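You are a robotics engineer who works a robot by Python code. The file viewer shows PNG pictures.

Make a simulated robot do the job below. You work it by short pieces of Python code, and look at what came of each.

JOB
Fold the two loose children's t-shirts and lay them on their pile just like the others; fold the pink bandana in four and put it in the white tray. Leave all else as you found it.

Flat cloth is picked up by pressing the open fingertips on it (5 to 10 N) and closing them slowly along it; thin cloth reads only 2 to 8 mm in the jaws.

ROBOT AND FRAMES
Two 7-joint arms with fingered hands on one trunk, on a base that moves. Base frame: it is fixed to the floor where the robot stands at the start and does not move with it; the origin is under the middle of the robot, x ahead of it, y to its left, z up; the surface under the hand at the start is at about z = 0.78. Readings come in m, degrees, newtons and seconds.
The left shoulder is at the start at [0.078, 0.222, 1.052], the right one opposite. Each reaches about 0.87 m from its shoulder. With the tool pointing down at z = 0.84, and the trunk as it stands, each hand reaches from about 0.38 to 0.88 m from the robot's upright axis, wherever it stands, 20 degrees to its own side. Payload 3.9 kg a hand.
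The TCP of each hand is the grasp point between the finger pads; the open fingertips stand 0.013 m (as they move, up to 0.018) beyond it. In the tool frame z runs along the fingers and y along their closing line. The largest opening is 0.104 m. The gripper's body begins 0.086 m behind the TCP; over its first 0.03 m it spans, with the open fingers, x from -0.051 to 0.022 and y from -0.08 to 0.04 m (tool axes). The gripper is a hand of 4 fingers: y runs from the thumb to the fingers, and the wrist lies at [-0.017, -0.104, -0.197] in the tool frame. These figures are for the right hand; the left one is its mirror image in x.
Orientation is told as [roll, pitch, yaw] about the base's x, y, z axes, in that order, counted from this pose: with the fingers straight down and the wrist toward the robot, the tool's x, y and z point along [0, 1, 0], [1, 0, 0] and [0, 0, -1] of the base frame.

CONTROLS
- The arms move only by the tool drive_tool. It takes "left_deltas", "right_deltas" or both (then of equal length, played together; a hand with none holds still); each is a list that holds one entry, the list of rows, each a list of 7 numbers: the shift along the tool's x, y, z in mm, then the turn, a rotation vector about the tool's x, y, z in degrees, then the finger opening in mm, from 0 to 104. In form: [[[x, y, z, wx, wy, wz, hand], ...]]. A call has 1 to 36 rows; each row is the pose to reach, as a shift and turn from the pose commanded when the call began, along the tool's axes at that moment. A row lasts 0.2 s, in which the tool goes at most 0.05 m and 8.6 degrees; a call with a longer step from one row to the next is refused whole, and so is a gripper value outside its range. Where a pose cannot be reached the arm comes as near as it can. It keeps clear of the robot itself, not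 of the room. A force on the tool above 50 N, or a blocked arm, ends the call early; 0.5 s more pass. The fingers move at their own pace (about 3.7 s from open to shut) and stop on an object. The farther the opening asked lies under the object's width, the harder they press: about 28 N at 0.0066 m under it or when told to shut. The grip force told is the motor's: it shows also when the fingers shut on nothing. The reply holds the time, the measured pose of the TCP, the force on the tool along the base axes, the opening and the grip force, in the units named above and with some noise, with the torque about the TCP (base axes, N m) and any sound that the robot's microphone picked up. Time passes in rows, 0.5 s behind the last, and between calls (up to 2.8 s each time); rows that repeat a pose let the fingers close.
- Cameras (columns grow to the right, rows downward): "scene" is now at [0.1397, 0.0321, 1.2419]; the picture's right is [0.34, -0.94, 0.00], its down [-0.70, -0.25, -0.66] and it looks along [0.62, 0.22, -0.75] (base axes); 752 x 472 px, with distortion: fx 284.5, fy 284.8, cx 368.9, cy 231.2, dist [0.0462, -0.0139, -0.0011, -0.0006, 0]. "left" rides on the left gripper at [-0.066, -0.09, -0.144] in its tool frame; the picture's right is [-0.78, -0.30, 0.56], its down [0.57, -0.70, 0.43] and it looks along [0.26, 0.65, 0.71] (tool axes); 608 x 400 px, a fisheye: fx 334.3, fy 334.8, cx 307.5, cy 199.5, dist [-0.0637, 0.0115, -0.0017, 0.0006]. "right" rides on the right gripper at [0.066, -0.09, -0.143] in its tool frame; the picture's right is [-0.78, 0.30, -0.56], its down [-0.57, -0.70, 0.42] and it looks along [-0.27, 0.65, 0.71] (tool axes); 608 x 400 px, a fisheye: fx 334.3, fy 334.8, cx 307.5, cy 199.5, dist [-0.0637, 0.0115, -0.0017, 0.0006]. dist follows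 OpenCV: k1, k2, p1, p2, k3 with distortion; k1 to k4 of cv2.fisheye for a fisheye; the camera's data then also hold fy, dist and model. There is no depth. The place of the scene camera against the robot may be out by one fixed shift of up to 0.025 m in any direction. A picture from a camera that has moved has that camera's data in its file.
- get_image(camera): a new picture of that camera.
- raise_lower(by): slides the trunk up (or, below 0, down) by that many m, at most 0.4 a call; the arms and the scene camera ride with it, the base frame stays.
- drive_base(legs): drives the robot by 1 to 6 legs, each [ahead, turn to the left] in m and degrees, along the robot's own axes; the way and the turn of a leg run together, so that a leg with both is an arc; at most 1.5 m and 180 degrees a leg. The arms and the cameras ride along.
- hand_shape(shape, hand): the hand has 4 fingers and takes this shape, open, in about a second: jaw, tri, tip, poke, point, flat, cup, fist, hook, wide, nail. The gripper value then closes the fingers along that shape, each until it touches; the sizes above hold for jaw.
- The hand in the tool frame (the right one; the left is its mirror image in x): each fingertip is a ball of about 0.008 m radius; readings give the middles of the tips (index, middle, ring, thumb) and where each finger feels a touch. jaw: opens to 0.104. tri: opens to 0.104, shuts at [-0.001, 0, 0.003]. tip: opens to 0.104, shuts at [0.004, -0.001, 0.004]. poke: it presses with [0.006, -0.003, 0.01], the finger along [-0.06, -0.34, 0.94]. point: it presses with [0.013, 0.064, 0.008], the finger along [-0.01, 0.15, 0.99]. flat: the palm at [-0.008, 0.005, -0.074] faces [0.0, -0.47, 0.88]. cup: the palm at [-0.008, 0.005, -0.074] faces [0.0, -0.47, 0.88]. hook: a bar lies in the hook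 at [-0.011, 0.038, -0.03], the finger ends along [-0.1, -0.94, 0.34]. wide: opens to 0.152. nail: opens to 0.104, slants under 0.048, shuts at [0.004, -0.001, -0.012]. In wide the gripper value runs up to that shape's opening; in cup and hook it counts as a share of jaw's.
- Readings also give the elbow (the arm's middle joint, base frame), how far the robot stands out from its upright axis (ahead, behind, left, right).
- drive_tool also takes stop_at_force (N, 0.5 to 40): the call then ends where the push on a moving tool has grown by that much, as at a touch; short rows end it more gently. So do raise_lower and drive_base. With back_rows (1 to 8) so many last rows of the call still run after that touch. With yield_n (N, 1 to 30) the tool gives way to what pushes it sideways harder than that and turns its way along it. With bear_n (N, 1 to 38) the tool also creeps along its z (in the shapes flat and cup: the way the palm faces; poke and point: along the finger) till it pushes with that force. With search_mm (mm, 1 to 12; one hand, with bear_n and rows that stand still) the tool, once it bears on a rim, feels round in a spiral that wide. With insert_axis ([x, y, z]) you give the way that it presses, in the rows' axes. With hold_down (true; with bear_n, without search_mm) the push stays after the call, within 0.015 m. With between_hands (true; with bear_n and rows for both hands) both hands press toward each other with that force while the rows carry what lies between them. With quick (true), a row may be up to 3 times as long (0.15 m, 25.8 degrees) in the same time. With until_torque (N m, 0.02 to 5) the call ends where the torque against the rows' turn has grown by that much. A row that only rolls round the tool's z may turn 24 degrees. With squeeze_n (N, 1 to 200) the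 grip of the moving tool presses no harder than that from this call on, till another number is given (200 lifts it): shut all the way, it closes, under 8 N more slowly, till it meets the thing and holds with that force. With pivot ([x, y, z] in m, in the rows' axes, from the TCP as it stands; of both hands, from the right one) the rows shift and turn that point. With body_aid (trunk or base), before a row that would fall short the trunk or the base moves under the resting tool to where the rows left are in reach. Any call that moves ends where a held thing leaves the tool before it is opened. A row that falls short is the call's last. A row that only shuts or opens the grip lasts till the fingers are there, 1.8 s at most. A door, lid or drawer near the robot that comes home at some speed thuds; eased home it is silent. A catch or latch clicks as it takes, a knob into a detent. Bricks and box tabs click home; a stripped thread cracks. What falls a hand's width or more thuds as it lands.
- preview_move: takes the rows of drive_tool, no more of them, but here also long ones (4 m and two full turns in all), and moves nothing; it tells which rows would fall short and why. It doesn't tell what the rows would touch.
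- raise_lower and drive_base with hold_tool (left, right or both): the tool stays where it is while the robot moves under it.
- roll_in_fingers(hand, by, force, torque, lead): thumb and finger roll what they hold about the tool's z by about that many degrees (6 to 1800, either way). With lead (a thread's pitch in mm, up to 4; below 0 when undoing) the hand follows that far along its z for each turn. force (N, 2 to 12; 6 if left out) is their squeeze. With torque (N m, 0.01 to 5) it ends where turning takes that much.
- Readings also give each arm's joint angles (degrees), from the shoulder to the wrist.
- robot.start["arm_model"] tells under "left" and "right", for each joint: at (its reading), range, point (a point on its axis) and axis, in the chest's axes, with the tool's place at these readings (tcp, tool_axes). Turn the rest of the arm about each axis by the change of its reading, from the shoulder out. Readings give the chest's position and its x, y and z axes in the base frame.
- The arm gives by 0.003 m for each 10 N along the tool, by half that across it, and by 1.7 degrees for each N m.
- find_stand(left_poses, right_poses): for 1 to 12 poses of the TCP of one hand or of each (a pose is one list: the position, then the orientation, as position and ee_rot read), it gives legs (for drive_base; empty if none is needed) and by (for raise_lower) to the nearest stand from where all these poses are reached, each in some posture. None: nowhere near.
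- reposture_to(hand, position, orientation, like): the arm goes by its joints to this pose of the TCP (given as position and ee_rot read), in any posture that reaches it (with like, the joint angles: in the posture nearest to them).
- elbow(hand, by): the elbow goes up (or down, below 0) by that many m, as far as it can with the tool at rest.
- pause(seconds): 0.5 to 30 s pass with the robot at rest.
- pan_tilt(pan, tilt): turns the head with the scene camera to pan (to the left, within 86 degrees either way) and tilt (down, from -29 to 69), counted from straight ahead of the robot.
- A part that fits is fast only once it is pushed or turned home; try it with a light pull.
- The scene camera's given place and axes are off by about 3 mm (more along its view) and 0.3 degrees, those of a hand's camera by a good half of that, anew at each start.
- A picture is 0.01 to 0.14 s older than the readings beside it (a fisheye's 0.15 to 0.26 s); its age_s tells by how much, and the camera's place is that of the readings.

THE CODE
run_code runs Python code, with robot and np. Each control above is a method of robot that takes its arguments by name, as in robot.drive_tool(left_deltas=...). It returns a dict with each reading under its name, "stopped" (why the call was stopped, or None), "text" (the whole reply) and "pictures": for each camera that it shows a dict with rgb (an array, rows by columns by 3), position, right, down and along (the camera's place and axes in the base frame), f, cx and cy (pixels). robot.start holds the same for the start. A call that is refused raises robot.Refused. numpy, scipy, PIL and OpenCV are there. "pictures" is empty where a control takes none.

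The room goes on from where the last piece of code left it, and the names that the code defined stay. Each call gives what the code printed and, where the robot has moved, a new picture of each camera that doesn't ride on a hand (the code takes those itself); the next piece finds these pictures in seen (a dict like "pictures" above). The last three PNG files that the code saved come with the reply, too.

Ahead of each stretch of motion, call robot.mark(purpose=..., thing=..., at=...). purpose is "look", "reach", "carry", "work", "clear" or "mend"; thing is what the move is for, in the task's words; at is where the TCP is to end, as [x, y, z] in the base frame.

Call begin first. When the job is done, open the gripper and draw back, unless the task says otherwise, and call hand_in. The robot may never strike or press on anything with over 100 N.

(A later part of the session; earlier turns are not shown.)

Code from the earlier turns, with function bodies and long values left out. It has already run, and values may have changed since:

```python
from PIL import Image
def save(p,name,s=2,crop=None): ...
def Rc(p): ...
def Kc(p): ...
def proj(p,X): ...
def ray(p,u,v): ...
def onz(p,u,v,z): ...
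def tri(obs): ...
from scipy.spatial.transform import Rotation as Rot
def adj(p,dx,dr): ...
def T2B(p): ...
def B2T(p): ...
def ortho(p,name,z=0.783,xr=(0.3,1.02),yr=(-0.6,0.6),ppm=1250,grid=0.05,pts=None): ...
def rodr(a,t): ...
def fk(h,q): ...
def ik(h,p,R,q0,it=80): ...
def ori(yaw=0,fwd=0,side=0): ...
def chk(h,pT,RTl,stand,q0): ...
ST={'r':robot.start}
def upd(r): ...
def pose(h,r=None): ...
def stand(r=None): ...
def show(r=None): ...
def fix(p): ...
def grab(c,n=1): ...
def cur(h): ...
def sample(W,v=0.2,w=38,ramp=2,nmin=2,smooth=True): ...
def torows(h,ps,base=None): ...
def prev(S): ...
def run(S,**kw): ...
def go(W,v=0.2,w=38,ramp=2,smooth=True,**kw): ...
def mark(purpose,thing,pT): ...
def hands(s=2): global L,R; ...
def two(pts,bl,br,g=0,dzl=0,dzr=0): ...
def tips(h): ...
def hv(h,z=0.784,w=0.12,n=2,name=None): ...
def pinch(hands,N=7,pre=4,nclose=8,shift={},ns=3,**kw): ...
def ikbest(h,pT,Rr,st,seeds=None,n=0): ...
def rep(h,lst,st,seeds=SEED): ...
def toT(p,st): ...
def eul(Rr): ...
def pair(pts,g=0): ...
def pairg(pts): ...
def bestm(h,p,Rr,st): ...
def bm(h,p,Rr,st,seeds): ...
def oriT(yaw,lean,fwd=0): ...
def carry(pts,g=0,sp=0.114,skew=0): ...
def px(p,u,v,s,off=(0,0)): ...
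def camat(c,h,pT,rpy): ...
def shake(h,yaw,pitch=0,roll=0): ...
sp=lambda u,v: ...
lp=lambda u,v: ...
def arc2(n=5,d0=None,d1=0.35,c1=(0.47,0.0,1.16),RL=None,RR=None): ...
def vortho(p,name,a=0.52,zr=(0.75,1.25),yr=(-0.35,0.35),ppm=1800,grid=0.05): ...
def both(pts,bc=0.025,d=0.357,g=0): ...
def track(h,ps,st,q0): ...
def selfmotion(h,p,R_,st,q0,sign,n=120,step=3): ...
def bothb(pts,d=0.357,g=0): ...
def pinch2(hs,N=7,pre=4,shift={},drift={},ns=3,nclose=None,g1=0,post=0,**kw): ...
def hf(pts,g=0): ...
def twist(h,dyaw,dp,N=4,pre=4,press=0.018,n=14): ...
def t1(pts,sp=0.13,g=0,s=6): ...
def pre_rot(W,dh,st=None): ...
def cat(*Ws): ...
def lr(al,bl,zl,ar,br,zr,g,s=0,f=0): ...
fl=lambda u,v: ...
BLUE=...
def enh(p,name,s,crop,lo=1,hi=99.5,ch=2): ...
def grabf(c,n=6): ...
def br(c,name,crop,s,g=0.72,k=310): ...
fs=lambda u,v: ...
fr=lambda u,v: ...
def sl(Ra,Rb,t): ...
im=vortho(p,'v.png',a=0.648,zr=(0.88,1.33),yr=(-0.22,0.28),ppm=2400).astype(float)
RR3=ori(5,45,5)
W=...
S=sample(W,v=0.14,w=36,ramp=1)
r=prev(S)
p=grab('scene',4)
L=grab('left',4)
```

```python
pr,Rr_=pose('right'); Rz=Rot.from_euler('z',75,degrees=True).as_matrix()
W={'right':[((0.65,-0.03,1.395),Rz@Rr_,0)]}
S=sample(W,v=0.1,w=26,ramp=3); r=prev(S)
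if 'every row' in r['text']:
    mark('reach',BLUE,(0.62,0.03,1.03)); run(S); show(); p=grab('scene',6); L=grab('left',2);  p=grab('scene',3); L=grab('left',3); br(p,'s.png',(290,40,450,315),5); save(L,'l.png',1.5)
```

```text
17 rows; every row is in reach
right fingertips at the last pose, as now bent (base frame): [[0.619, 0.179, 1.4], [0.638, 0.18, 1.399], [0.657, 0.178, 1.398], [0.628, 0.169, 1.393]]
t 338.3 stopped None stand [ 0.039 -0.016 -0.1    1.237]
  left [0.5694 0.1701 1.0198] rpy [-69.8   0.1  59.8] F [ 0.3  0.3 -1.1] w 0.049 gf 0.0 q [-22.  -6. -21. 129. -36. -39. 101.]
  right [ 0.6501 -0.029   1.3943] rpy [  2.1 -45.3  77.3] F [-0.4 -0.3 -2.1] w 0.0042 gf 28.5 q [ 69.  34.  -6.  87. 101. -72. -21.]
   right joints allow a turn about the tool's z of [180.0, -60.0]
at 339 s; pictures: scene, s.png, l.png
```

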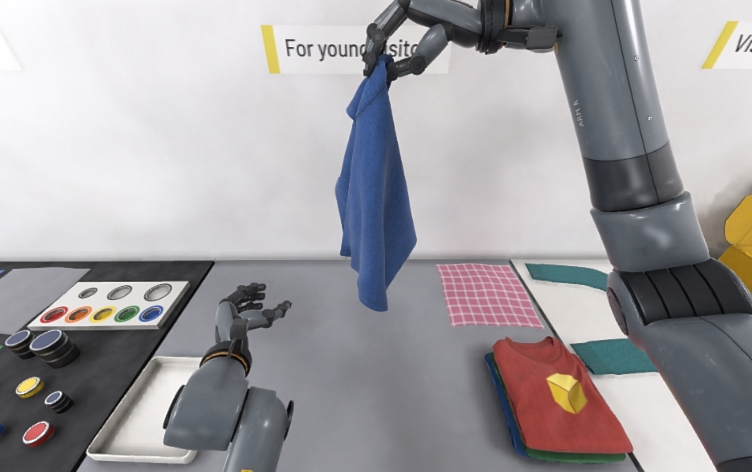

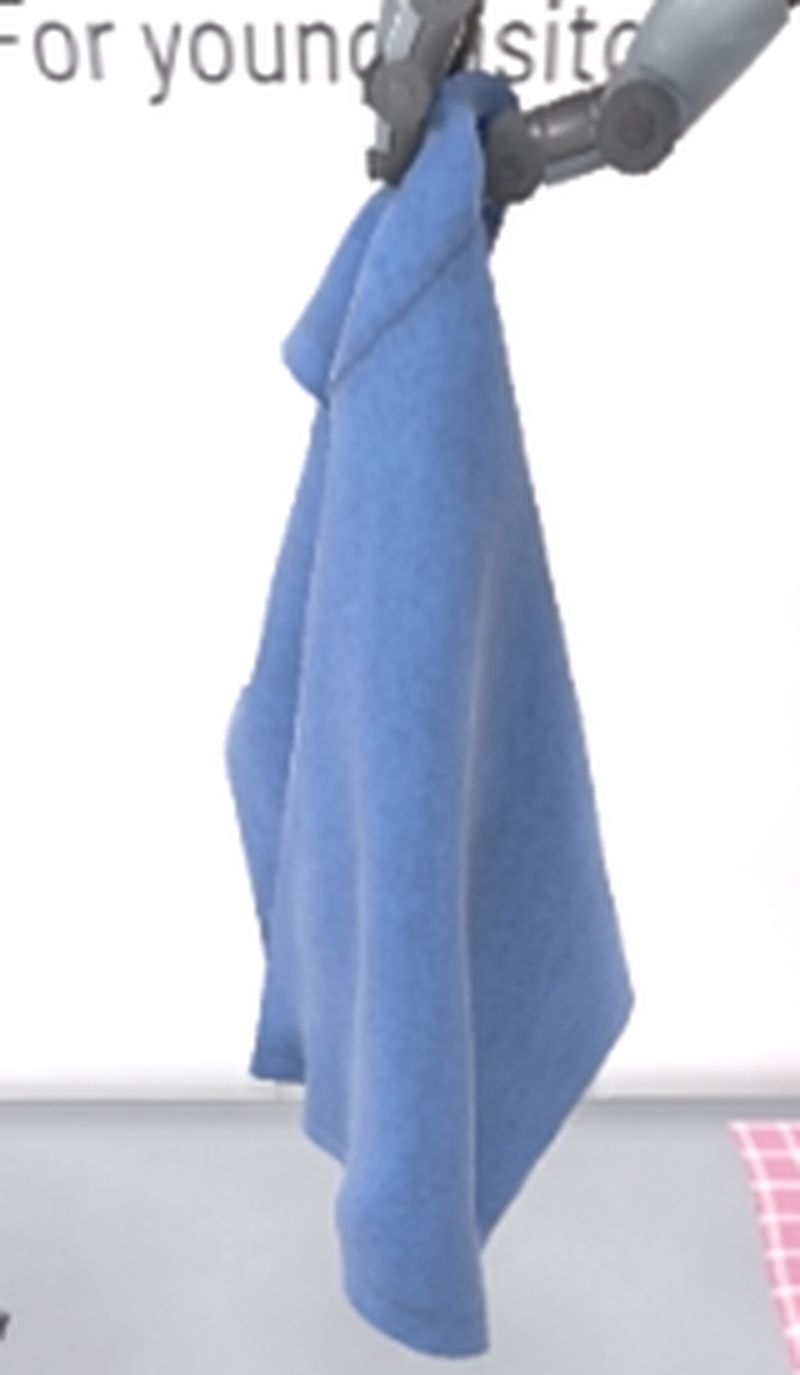

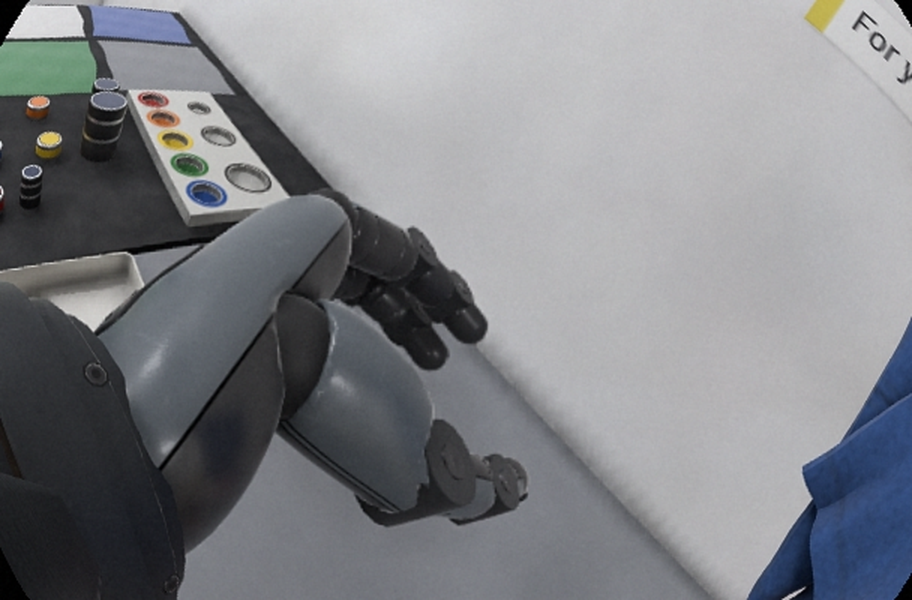

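```python
st=stand(); qL=np.array(ST['r']['left_joint angles']); qR=np.array(ST['r']['right_joint angles']); pr,Rr_=pose('right')
for hd in [-85,-100,-115,-130]:
    for pit in [0,15]:
        u=np.array([np.cos(np.radians(hd)),np.sin(np.radians(hd)),0]); c=np.array([0.66,0.02,1.04])
        W={'left':[(c-0.11*u,shake('left',hd,pit),50),(c,shake('left',hd,pit),50)]}
        S=sample(W,v=0.15); r=robot.preview_move(left_deltas=[torows('left',S['left'][:36])]); print(hd,pit,len(S['left']),r['text'].split('\n')[0][:200])
for d,pp in [(30,(0.62,-0.03,1.395)),(45,(0.60,-0.03,1.395)),(60,(0.58,-0.03,1.395))]:
    S=sample({'right':[(pp,Rot.from_euler('z',d,degrees=True).as_matrix()@Rr_,0)]},v=0.1); r=robot.preview_move(right_deltas=[torows('right',S['right'])]); print(d,r['text'].split('\n')[0][:200])
fs=lambda u,v: px(p,u,v,5,(290,40))
for s_ in [(303,1130),(253,1078)]: X,e=tri([fs(*s_),px(L,805,466,1.5)]); print(B2T(X),e)
```

```text
-85 0 13 every row is in reach
-85 15 13 every row is in reach
-100 0 15 every row is in reach
-100 15 15 every row is in reach
-115 0 17 every row is in reach
-115 15 17 every row is in reach
-130 0 19 left hand would fall short: row 13, 14, 15, 16, 17 (row 13: the arm is stretched; short by 0.006 m and 5.0 degrees; another posture of the arm reaches the last pose; with body_aid the robot looks for 
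-130 15 19 left hand would fall short: row 14, 15, 16 (row 14: the arm is stretched; short by 0.009 m and 8.0 degrees; another posture of the arm reaches the last pose; with body_aid the robot looks for a place 
30 every row is in reach
45 every row is in reach
60 right hand would fall short: row 8, 9, 10 (row 8: joint 6 at its end (1 is at the shoulder); short by 0.004 m and 5.0 degrees; no clear posture reaches the last pose from here; it does with the base 0
[0.6259 0.0317 1.0693] [0.0175, 0.0175]
[0.6305 0.0422 1.0782] [0.0032, 0.0032]
at 339 s; pictures: scene
```

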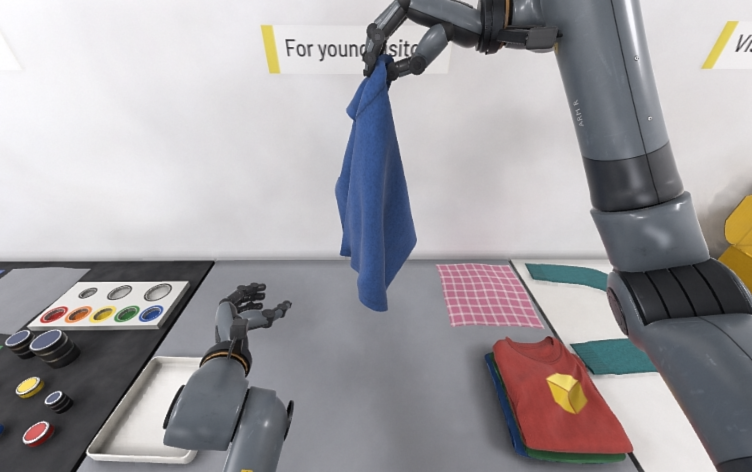

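```python
W={'left':[((0.635,0.15,1.09),shake('left',-88,8),50)]}
S=sample(W,v=0.15,w=36,ramp=2); r=prev(S)
if 'every row' in r['text']:
    run(S); show(); p=grab('scene',4); L=grab('left',4); br(p,'s.png',(290,140,430,320),7); br(L,'l.png',(250,100,608,400),3.5)
```

```text
10 rows; every row is in reach
left fingertips at the last pose, as now bent (base frame): [[0.59, 0.343, 1.1], [0.589, 0.346, 1.079], [0.587, 0.352, 1.059], [0.527, 0.323, 1.09]]
t 341.9 stopped None stand [ 0.039 -0.016 -0.1    1.236]
  left [0.6349 0.1502 1.0902] rpy [-82.1   0.    2.1] F [ 0.8  0.4 -1.2] w 0.049 gf 0.1 q [ 40.  84. -66. 110.  45.  23. 116.]
  right [ 0.6501 -0.0293  1.3946] rpy [  2.1 -45.3  77.4] F [-0.9 -0.5 -2.2] w 0.0042 gf 27.9 q [ 69.  34.  -6.  87. 101. -72. -21.]
   left joints allow a turn about the tool's z of [120.0, -30.0]
at 342 s; pictures: scene, s.png, l.png
```

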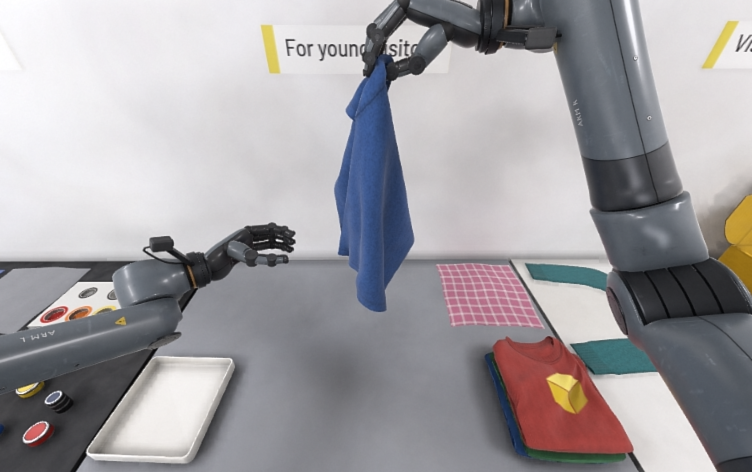

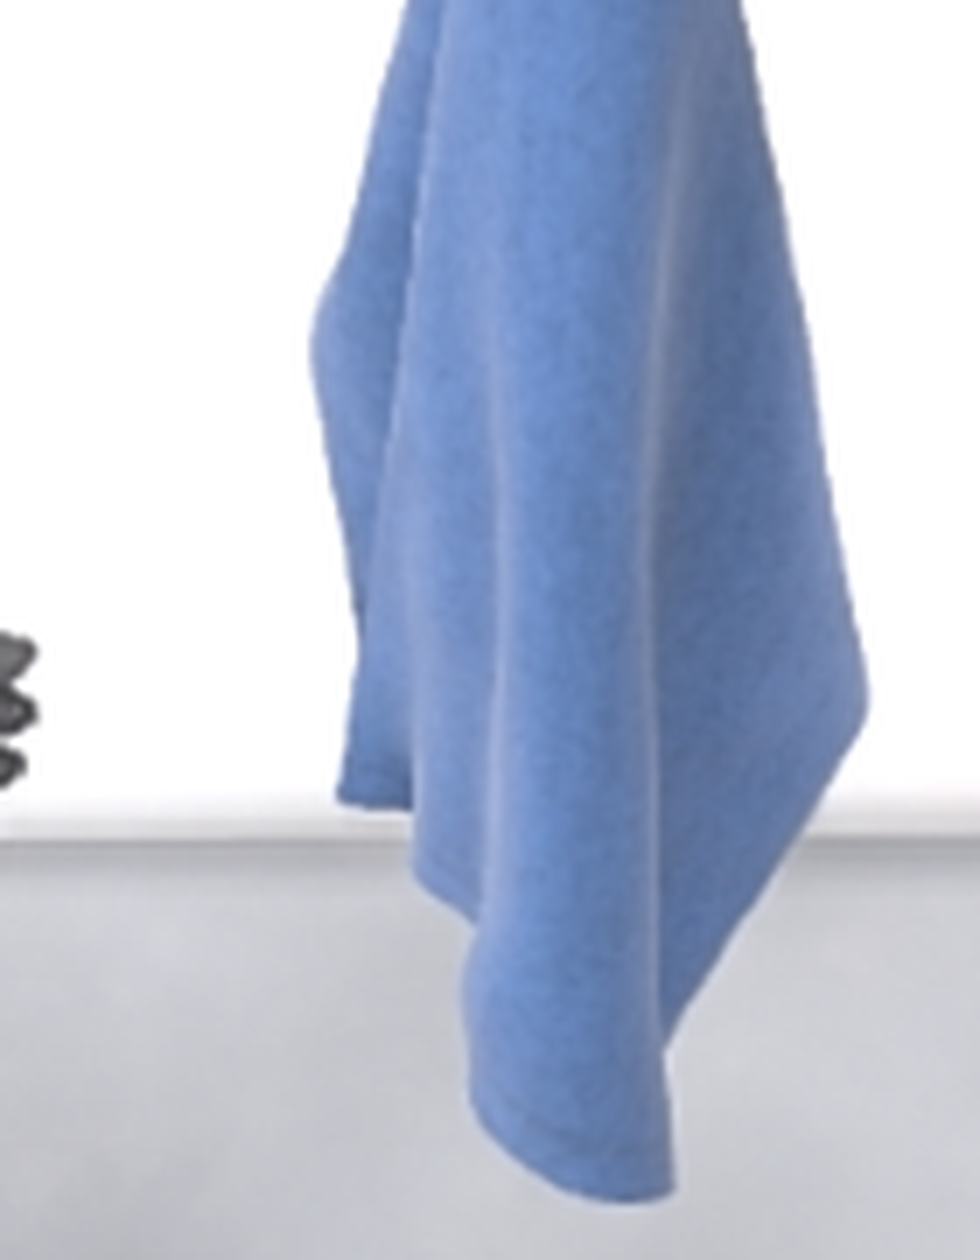

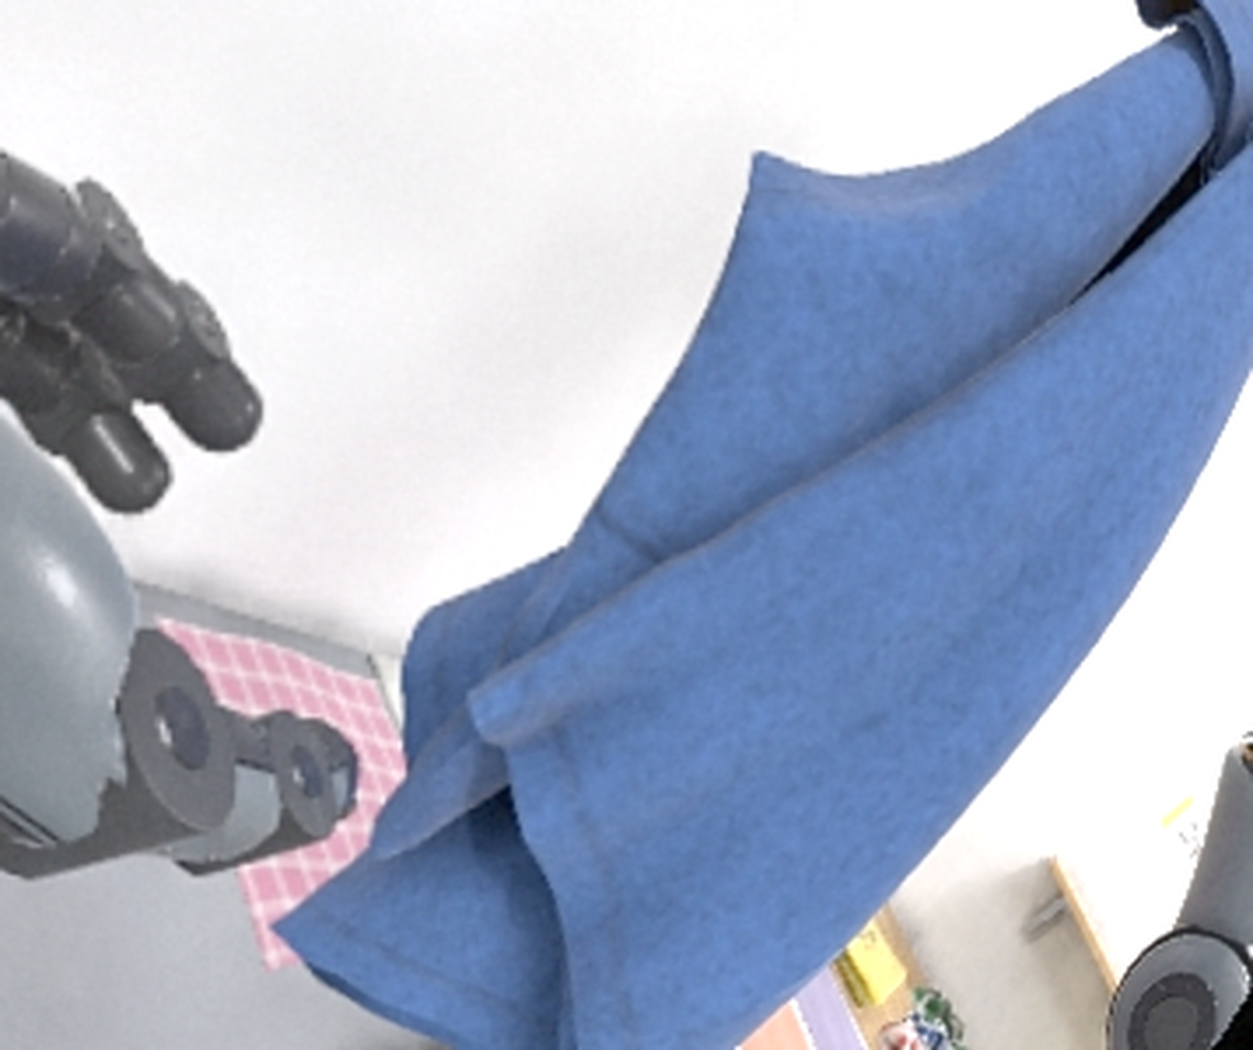

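```python
fs=lambda u,v: px(p,u,v,7,(290,140)); fl=lambda u,v: px(L,u,v,3.5,(250,100))
for n,o in [('corner',[fs(340,800),fl(468,700)]),('collar tip',[fs(313,345),fl(757,152)]),('hem2',[fs(415,875),fl(545,880)]),('hem3',[fs(470,925),fl(570,960)])]:
    X,e=tri(o); print(n,B2T(X),e)
Lc=B2T(L['position']); print(Lc)
for n,q in [('sh seam',(600,512)),('sleeve edge',(500,660)),('sleeve edge2',(400,790)),('cuff',(275,925)),('lip',(500,745))]:
    d=B2T(ray(*fl(*q))); print(n,[np.round(Lc+d*(b_-Lc[1])/d[1],3).tolist() for b_ in (0.03,0.0,-0.03)])
```

```text
corner [0.6383 0.0452 1.074 ] [0.002, 0.002]
collar tip [0.6953 0.0536 1.1971] [0.0089, 0.0089]
hem2 [0.5998 0.0226 1.0697] [0.0055, 0.0055]
hem3 [0.5823 0.008  1.0636] [0.0086, 0.0086]
[0.5407 0.2799 1.1757]
sh seam [[0.667, 0.03, 1.121], [0.682, 0.0, 1.115], [0.697, -0.03, 1.108]]
sleeve edge [[0.65, 0.03, 1.081], [0.663, 0.0, 1.07], [0.676, -0.03, 1.059]]
sleeve edge2 [[0.635, 0.03, 1.042], [0.646, 0.0, 1.026], [0.658, -0.03, 1.01]]
cuff [[0.619, 0.03, 0.992], [0.628, 0.0, 0.97], [0.637, -0.03, 0.948]]
lip [[0.631, 0.03, 1.072], [0.642, 0.0, 1.059], [0.653, -0.03, 1.047]]
at 342 s; pictures: none, as the robot has not moved
```

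```python
W={'left':[((0.652,0.085,1.097),shake('left',-102,5),38),((0.635,0.029,1.098),shake('left',-104,5),36)]}
S=sample(W,v=0.09,ramp=2); r=prev(S)
if 'every row' in r['text']:
    run(S); show(); p=grab('scene',3); L=grab('left',3); br(p,'s.png',(270,140,430,320),6); br(L,'l.png',(200,100,608,400),3)
```

```text
9 rows; every row is in reach
left fingertips at the last pose, as now bent (base frame): [[0.627, 0.219, 1.107], [0.627, 0.221, 1.086], [0.627, 0.227, 1.066], [0.561, 0.217, 1.097]]
t 344.1 stopped None stand [ 0.039 -0.016 -0.1    1.236]
  left [0.635  0.0291 1.0977] rpy [-85.   -0.1 -14. ] F [ 0.9  0.2 -0.8] w 0.0365 gf 0.1 q [ 57.  68. -79. 100.  31.  29. 130.]
  right [ 0.6495 -0.0295  1.3948] rpy [  2.1 -45.3  77.3] F [-0.9 -0.5 -2.2] w 0.0042 gf 27.5 q [ 69.  34.  -6.  87. 101. -72. -21.]
   left joints allow a turn about the tool's z of [100.0, -30.0]
at 345 s; pictures: scene, s.png, l.png
```

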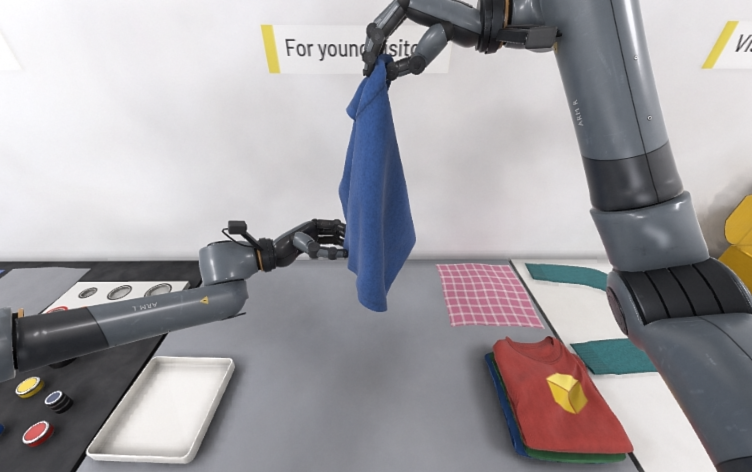

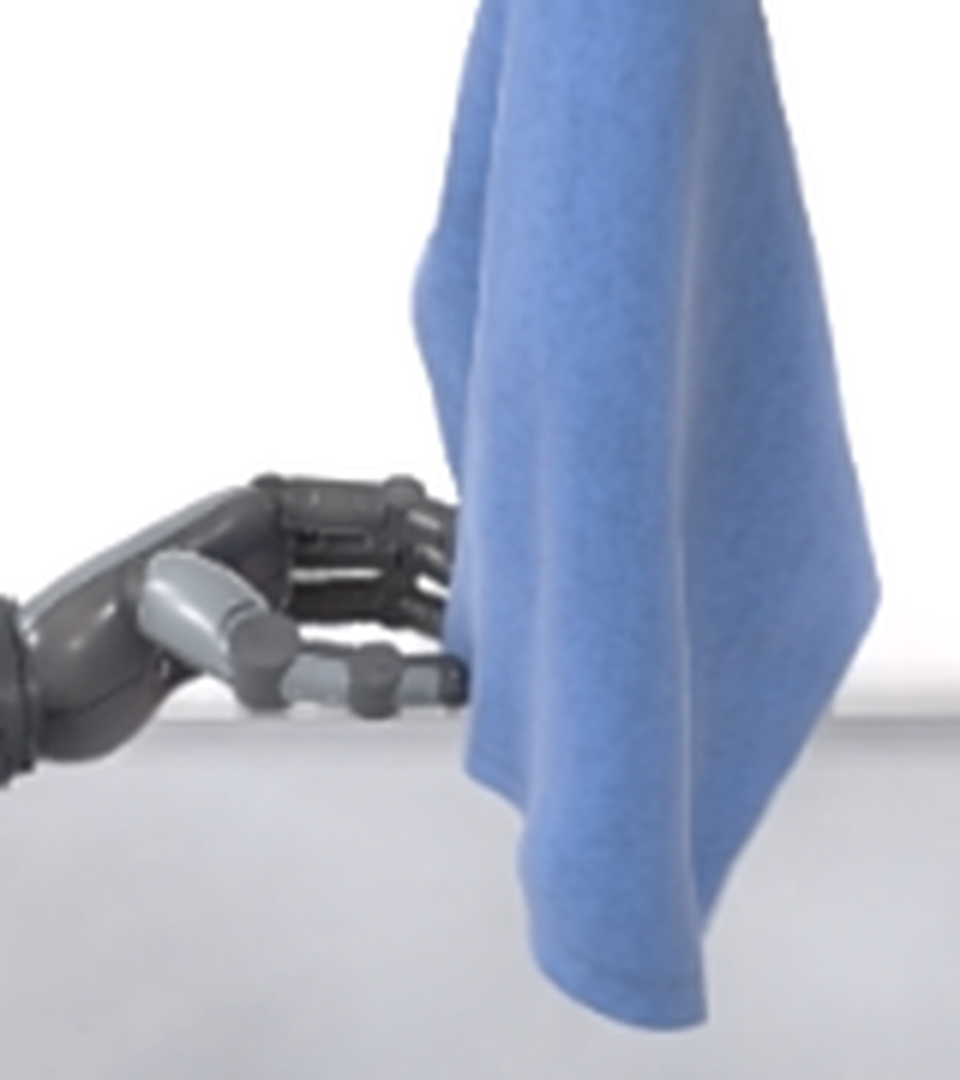

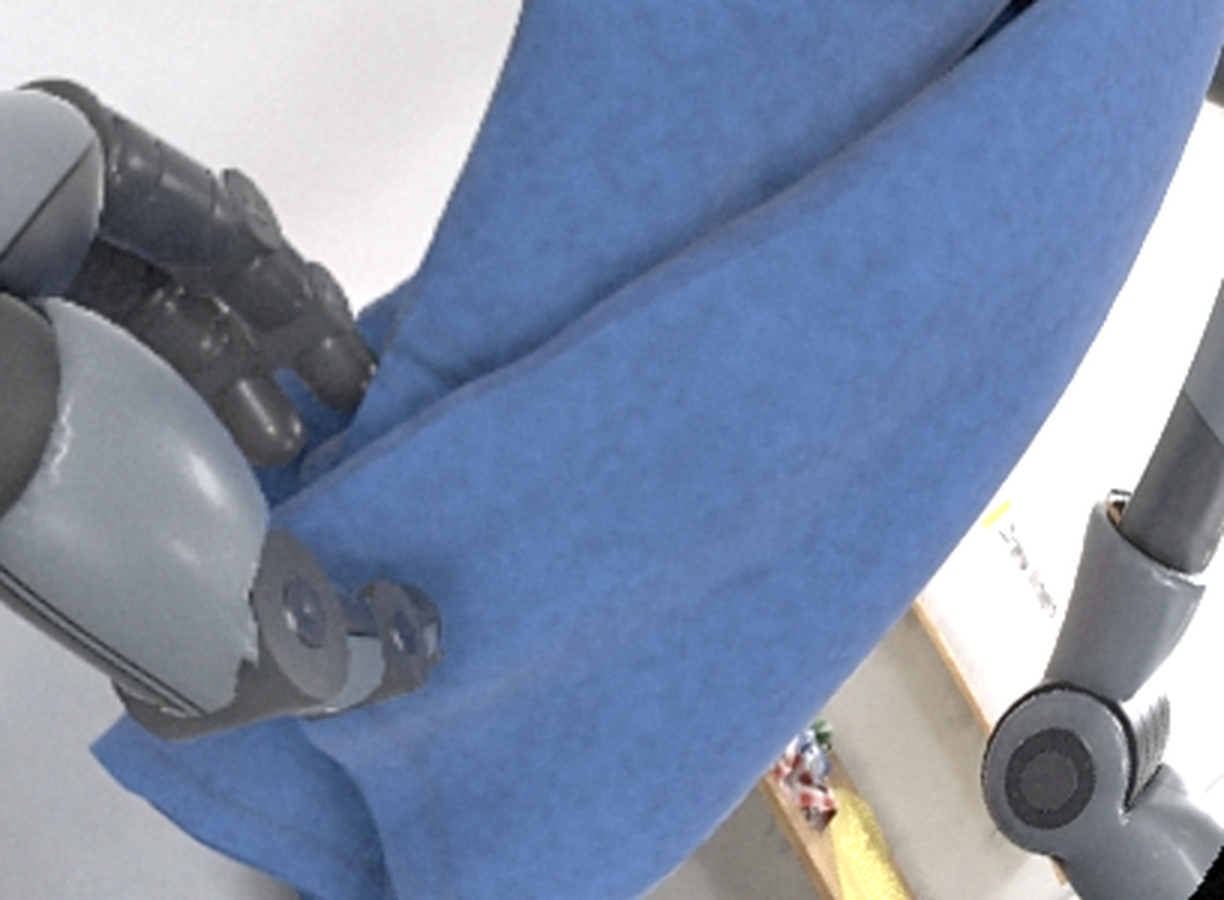

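```python
W={'left':[((0.634,0.035,1.090),shake('left',-109,5),32),((0.628,0.033,1.090),shake('left',-114,5),20),((0.622,0.024,1.091),shake('left',-114,5),14)]}
S=sample(W,v=0.03,w=15,ramp=0); r=prev(S)
if 'every row' in r['text']:
    run(S); show(); p=grab('scene',3); L=grab('left',3); br(p,'s.png',(270,140,430,320),6); br(L,'l.png',(200,100,608,400),3)
```

```text
6 rows; every row is in reach
left fingertips at the last pose, as now bent (base frame): [[0.61, 0.205, 1.1], [0.61, 0.207, 1.08], [0.61, 0.213, 1.059], [0.557, 0.213, 1.091]]
t 346.7 stopped None stand [ 0.039 -0.016 -0.1    1.236]
  left [0.6221 0.024  1.0905] rpy [-85.    0.  -23.9] F [ 0.8  0.4 -1.1] w 0.009 gf 4.7 q [ 63.  64. -88.  91.  24.  42. 137.]
  right [ 0.6498 -0.0295  1.3946] rpy [  2.1 -45.3  77.3] F [-0.8 -0.9 -2.2] w 0.0042 gf 28.4 q [ 69.  34.  -6.  87. 101. -72. -21.]
   left joints allow a turn about the tool's z of [80.0, -30.0]
at 347 s; pictures: scene, s.png, l.png
```

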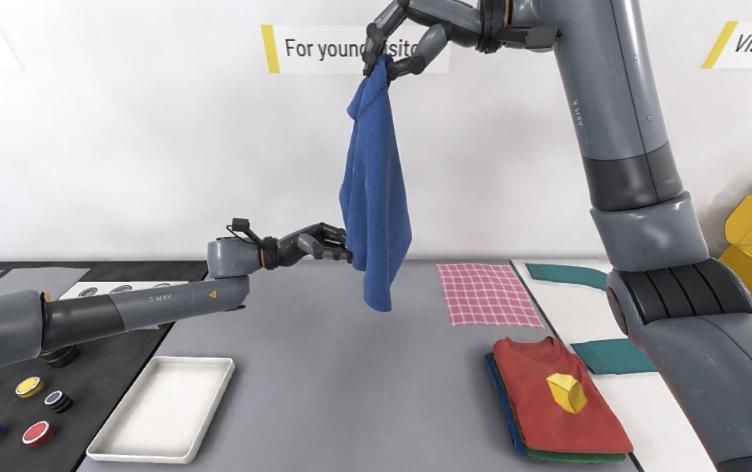

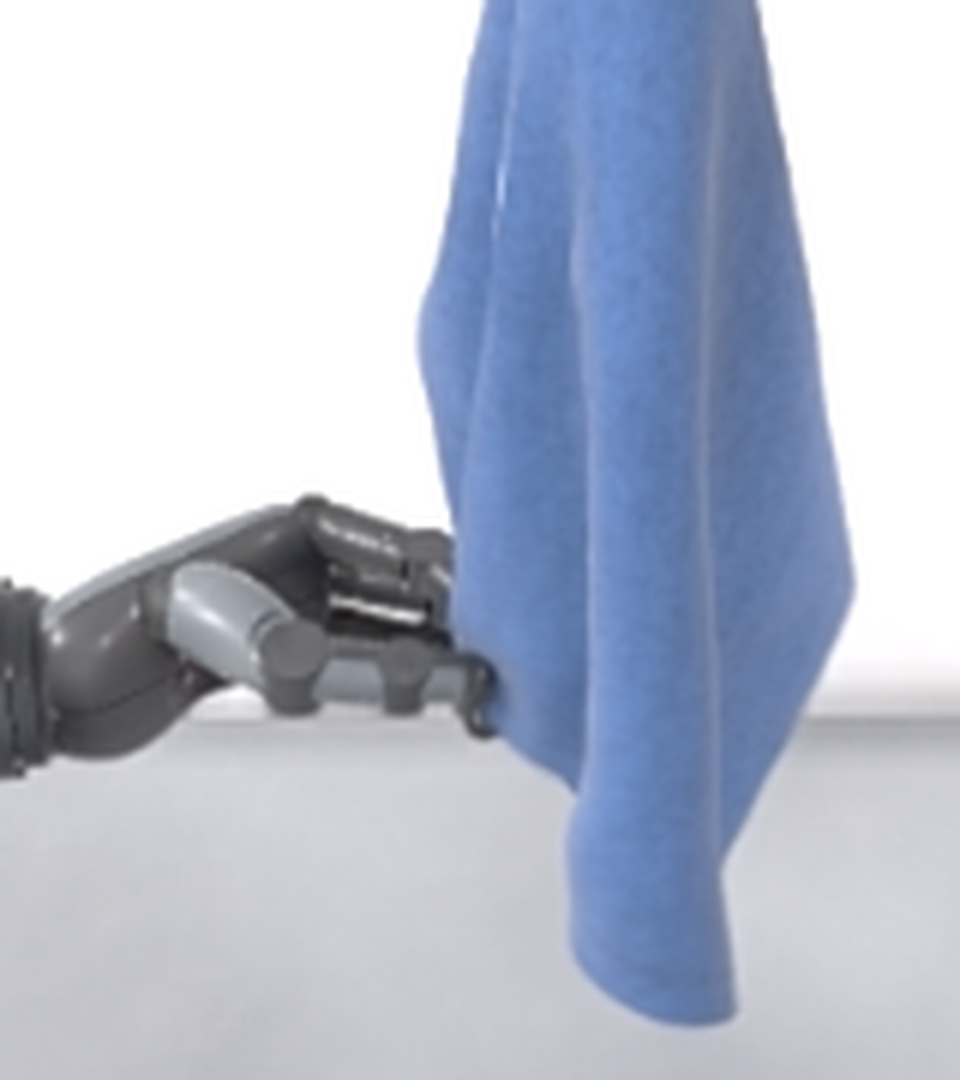

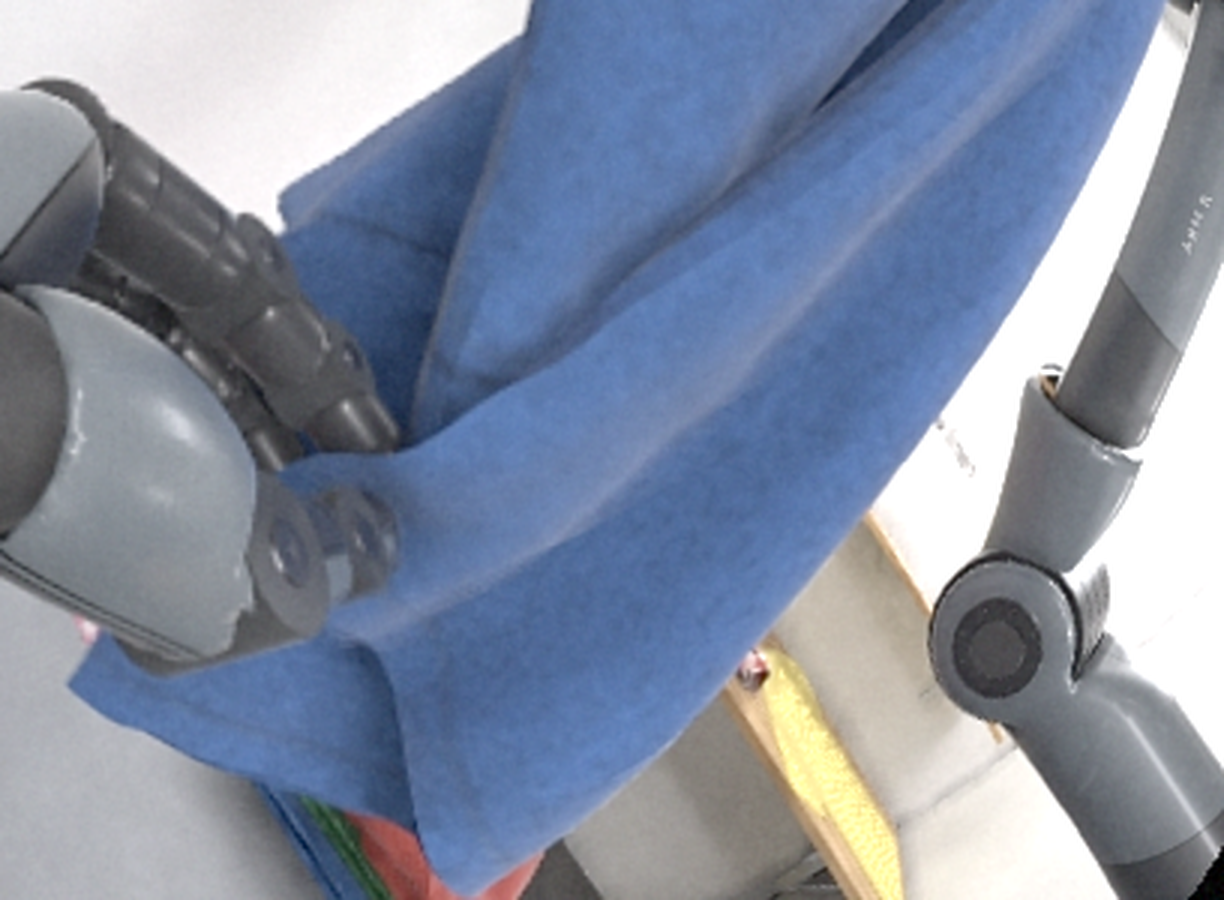

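```python
pl,Rl=pose('left'); run({'left':[(pl,Rl,0)]*2}); show()
W=arc2(d1=0.315,c1=(0.58,0.02,1.26),RL=ori(0,20),RR=ori(0,20)); S=sample(W,v=0.14,w=32,ramp=2); r=prev(S)
if 'every row' in r['text'] and ST['r']['left_grip_force']>10:
    mark('work',BLUE,W['left'][-1][0]); run(S); show(); p=grab('scene',4); im=vortho(p,'v.png',a=0.585,zr=(0.80,1.33),yr=(-0.25,0.28),ppm=2200).astype(float); Image.fromarray(np.clip((im/255)**0.75*300,0,255).astype(np.uint8)).save('v.png'); hands(1.5)
```

```text
t 348.4 stopped None stand [ 0.039 -0.016 -0.1    1.236]
  left [0.6219 0.024  1.0906] rpy [-85.    0.  -23.9] F [ 0.8  0.4 -1.1] w 0.0051 gf 27.6 q [ 63.  64. -88.  91.  24.  42. 137.]
  right [ 0.6496 -0.0295  1.3947] rpy [  2.1 -45.3  77.3] F [-0.7 -1.  -2.2] w 0.0042 gf 28.1 q [ 69.  34.  -6.  87. 101. -72. -21.]
   left_mean force [0.55, 0.56, -1.04]
   right_mean force [-0.37, -1.17, -2.2]
   left joints allow a turn about the tool's z of [80.0, -30.0]
16 rows; left hand would fall short: row 10, 11, 12, 13, 14, 15, 16 (row 10: joint 3, 7 at its end (1 is at the shoulder); short by 0.017 m and 7.0 degrees; another posture of the arm reaches the last pose; with body_aid the robot looks for a place from which the rows are in reach)
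left fingertips at the last pose, as now bent (base frame): [[0.509, 0.341, 1.261], [0.502, 0.359, 1.262], [0.494, 0.376, 1.263], [0.494, 0.346, 1.26]]
right fingertips at the last pose, as now bent (base frame): [[0.601, 0.057, 1.261], [0.607, 0.039, 1.26], [0.608, 0.019, 1.262], [0.592, 0.045, 1.259]]
at 349 s; pictures: scene
```

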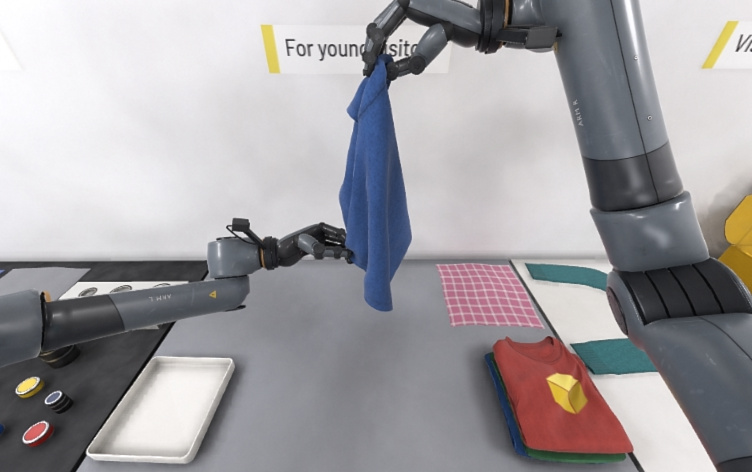

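```python
pl,Rl=pose('left')
best=None
for mid in [shake('left',-55,10),shake('left',-45,15),shake('left',-45,0),shake('left',-60,-10),shake('left',-35,25)]:
    W=arc2(n=6,d1=0.315,c1=(0.58,0.02,1.26),RL=ori(0,20),RR=ori(0,20))
    Rs=[sl(Rl,mid,0.5),mid]+[sl(mid,ori(0,20),t) for t in (0.25,0.5,0.75,1)]
    W['left']=[(w[0],R_,0) for w,R_ in zip(W['left'],Rs)]
    S=sample(W,v=0.14,w=36,ramp=2); r=robot.preview_move(**{h+'_deltas':[torows(h,ps[:36])] for h,ps in S.items()}); print(len(S['left']),r['text'].split('\n')[0][:220])
    if 'every row' in r['text'] and best is None: best=(W,S)
```

```text
22 every row is in reach
23 every row is in reach
24 every row is in reach
23 every row is in reach
24 every row is in reach
at 349 s; pictures: scene
```

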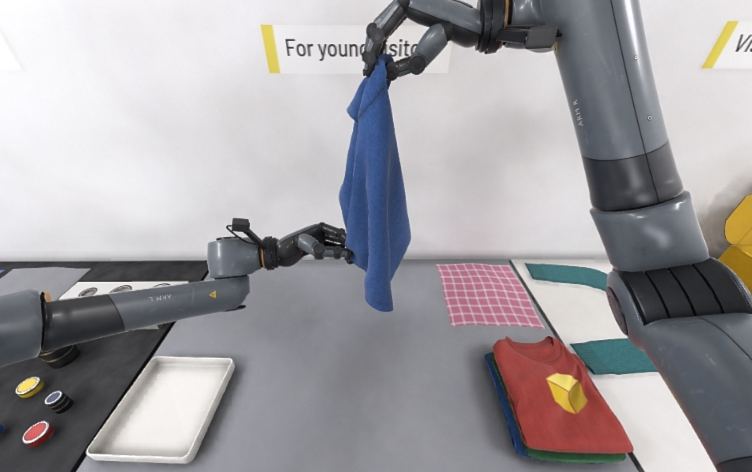

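```python
W,S=best; mark('work',BLUE,W['left'][-1][0]); run(S); show(); p=grab('scene',4); im=vortho(p,'v.png',a=0.585,zr=(0.80,1.33),yr=(-0.25,0.28),ppm=2200).astype(float); Image.fromarray(np.clip((im/255)**0.75*300,0,255).astype(np.uint8)).save('v.png'); hands(1.5)
```

```text
t 353.9 stopped None stand [ 0.039 -0.015 -0.1    1.237]
  left [0.5802 0.1776 1.2605] rpy [  0.1 -20.    0. ] F [ 0.1  0.4 -0.9] w 0.0029 gf 28.1 q [ 51.  79. -23. 138.  55. -85.  65.]
  right [ 0.5799 -0.1373  1.2604] rpy [ -0.1 -20.    0. ] F [-0.1  0.3 -0.5] w 0.0038 gf 28.0 q [  60.   59.  -31.  135.   44. -100.   67.]
   left joints allow a turn about the tool's z of [230.0, -100.0]
   right joints allow a turn about the tool's z of [130.0, -240.0]
at 354 s; pictures: scene, v.png, l.png, r.png
```

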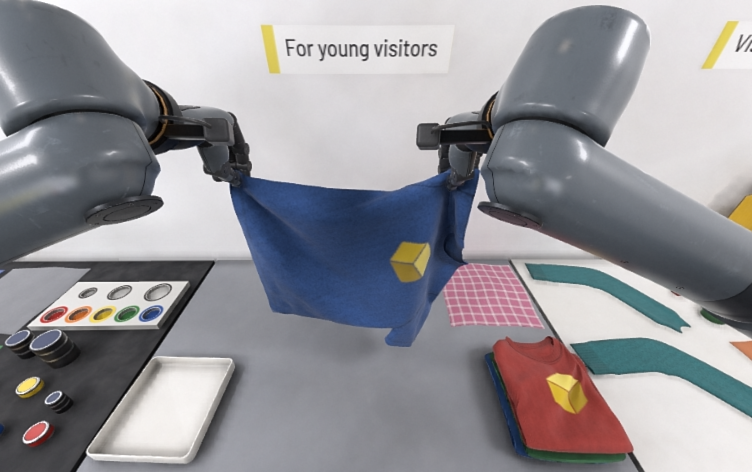

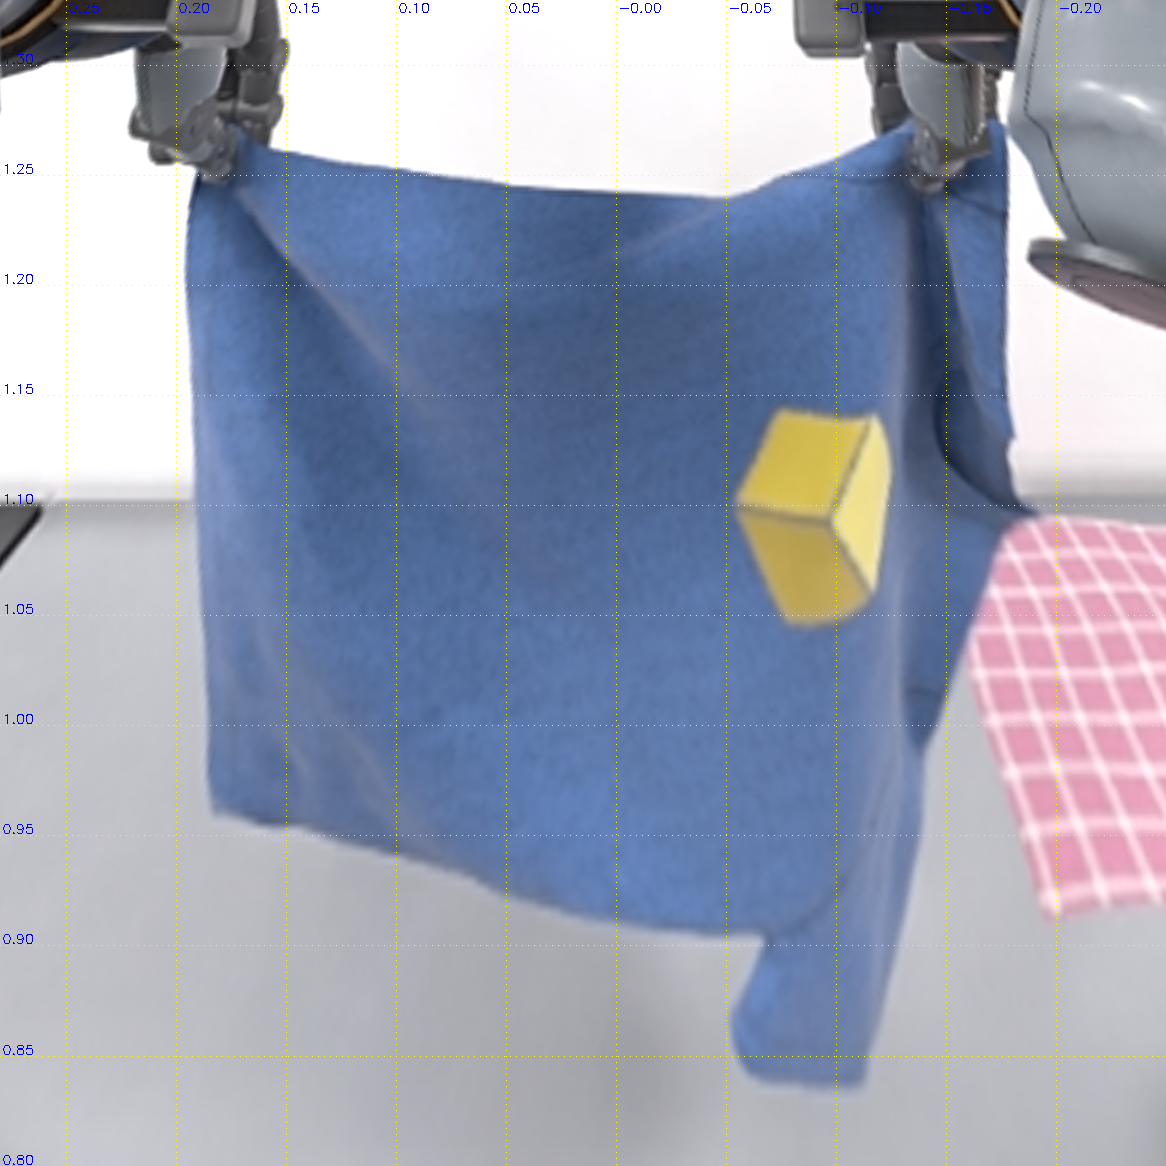

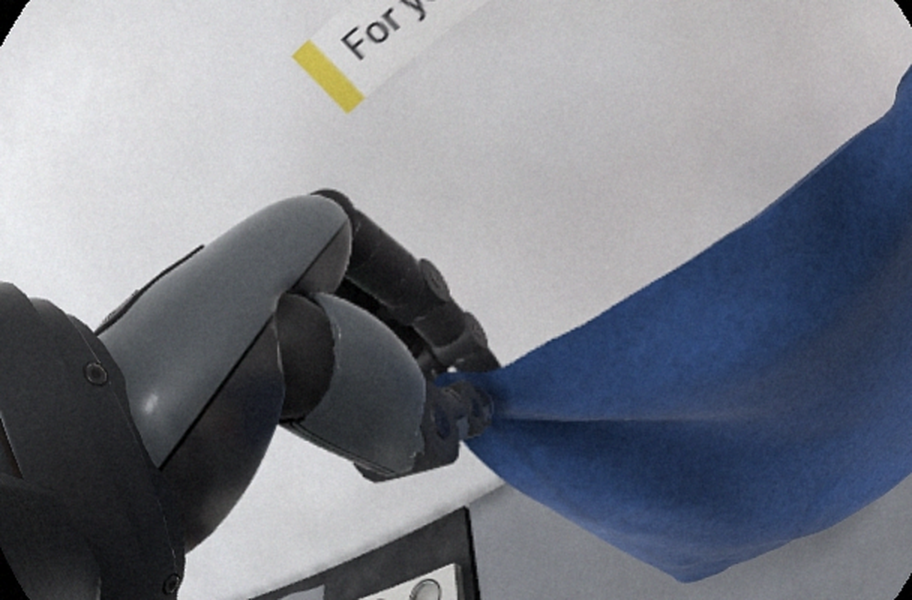

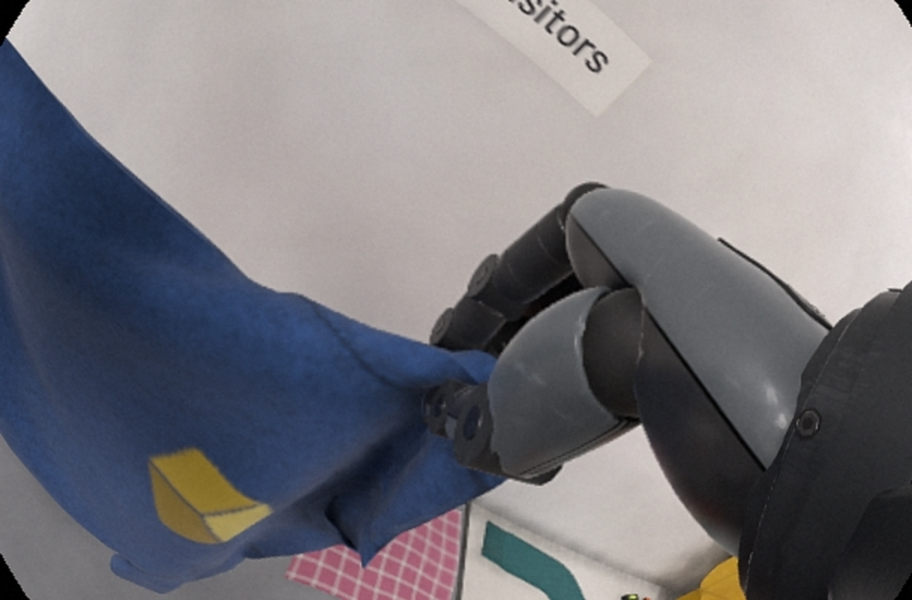

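```python
best=None
for a0,f0,a1,f1 in [(0.47,-8,0.86,10),(0.48,-5,0.865,12),(0.49,-3,0.87,15),(0.50,0,0.88,18),(0.50,0,0.87,22)]:
    W=bothb([(a0+0.03,0.03,1.225,f0+6),(a0,0.035,1.175,f0),(a0+0.03,0.035,1.12,f0),(0.68,0.035,0.97,(f0+f1)/2),(a1,0.035,0.812,f1)],d=0.322)
    S=sample(W,v=0.12,ramp=2); r=robot.preview_move(**{h+'_deltas':[torows(h,ps[:36])] for h,ps in S.items()}); print(a0,a1,len(S['left']),[t[:150] for t in r['text'].split('\n') if 'fingertips' not in t])
    if 'every row' in r['text'] and best is None: best=(W,S)
```

```text
0.47 0.86 30 ['left hand would fall short: row 30 (row 30: the arm is stretched; short by 0.007 m and 0.0 degrees; the last pose is in reach with the trunk moved by ', 'right hand would fall short: row 29, 30 (row 29: the arm is stretched; short by 0.007 m and 0.0 degrees; the last pose is in reach with the trunk move']
0.48 0.865 30 ['left hand would fall short: row 7, 29, 30 (row 7: joint 4, 6 at its end (1 is at the shoulder); short by 0.008 m and 0.0 degrees; the last pose is in ', 'right hand would fall short: row 29, 30 (row 29: the arm is stretched; short by 0.007 m and 0.0 degrees; the last pose is in reach with the trunk move']
0.49 0.87 29 ['left hand would fall short: row 28, 29 (row 28: the arm is stretched; short by 0.003 m and 0.0 degrees; the last pose is in reach with the trunk moved', 'right hand would fall short: row 28, 29 (row 28: the arm is stretched; short by 0.007 m and 0.0 degrees; the last pose is in reach with the trunk move']
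0.5 0.88 29 ['left hand would fall short: row 28, 29 (row 28: the arm is stretched; short by 0.01 m and 0.0 degrees; the last pose is in reach with the trunk moved ', 'right hand would fall short: row 28, 29 (row 28: the arm is stretched; short by 0.015 m and 1.0 degrees; the last pose is in reach with the trunk move']
0.5 0.87 29 ['left hand would fall short: row 29 (row 29: the arm is stretched; short by 0.008 m and 0.0 degrees; the last pose is in reach with the trunk moved by ', 'right hand would fall short: row 28, 29 (row 28: the arm is stretched; short by 0.005 m and 0.0 degrees; the last pose is in reach with the trunk move']
at 354 s; pictures: scene
```

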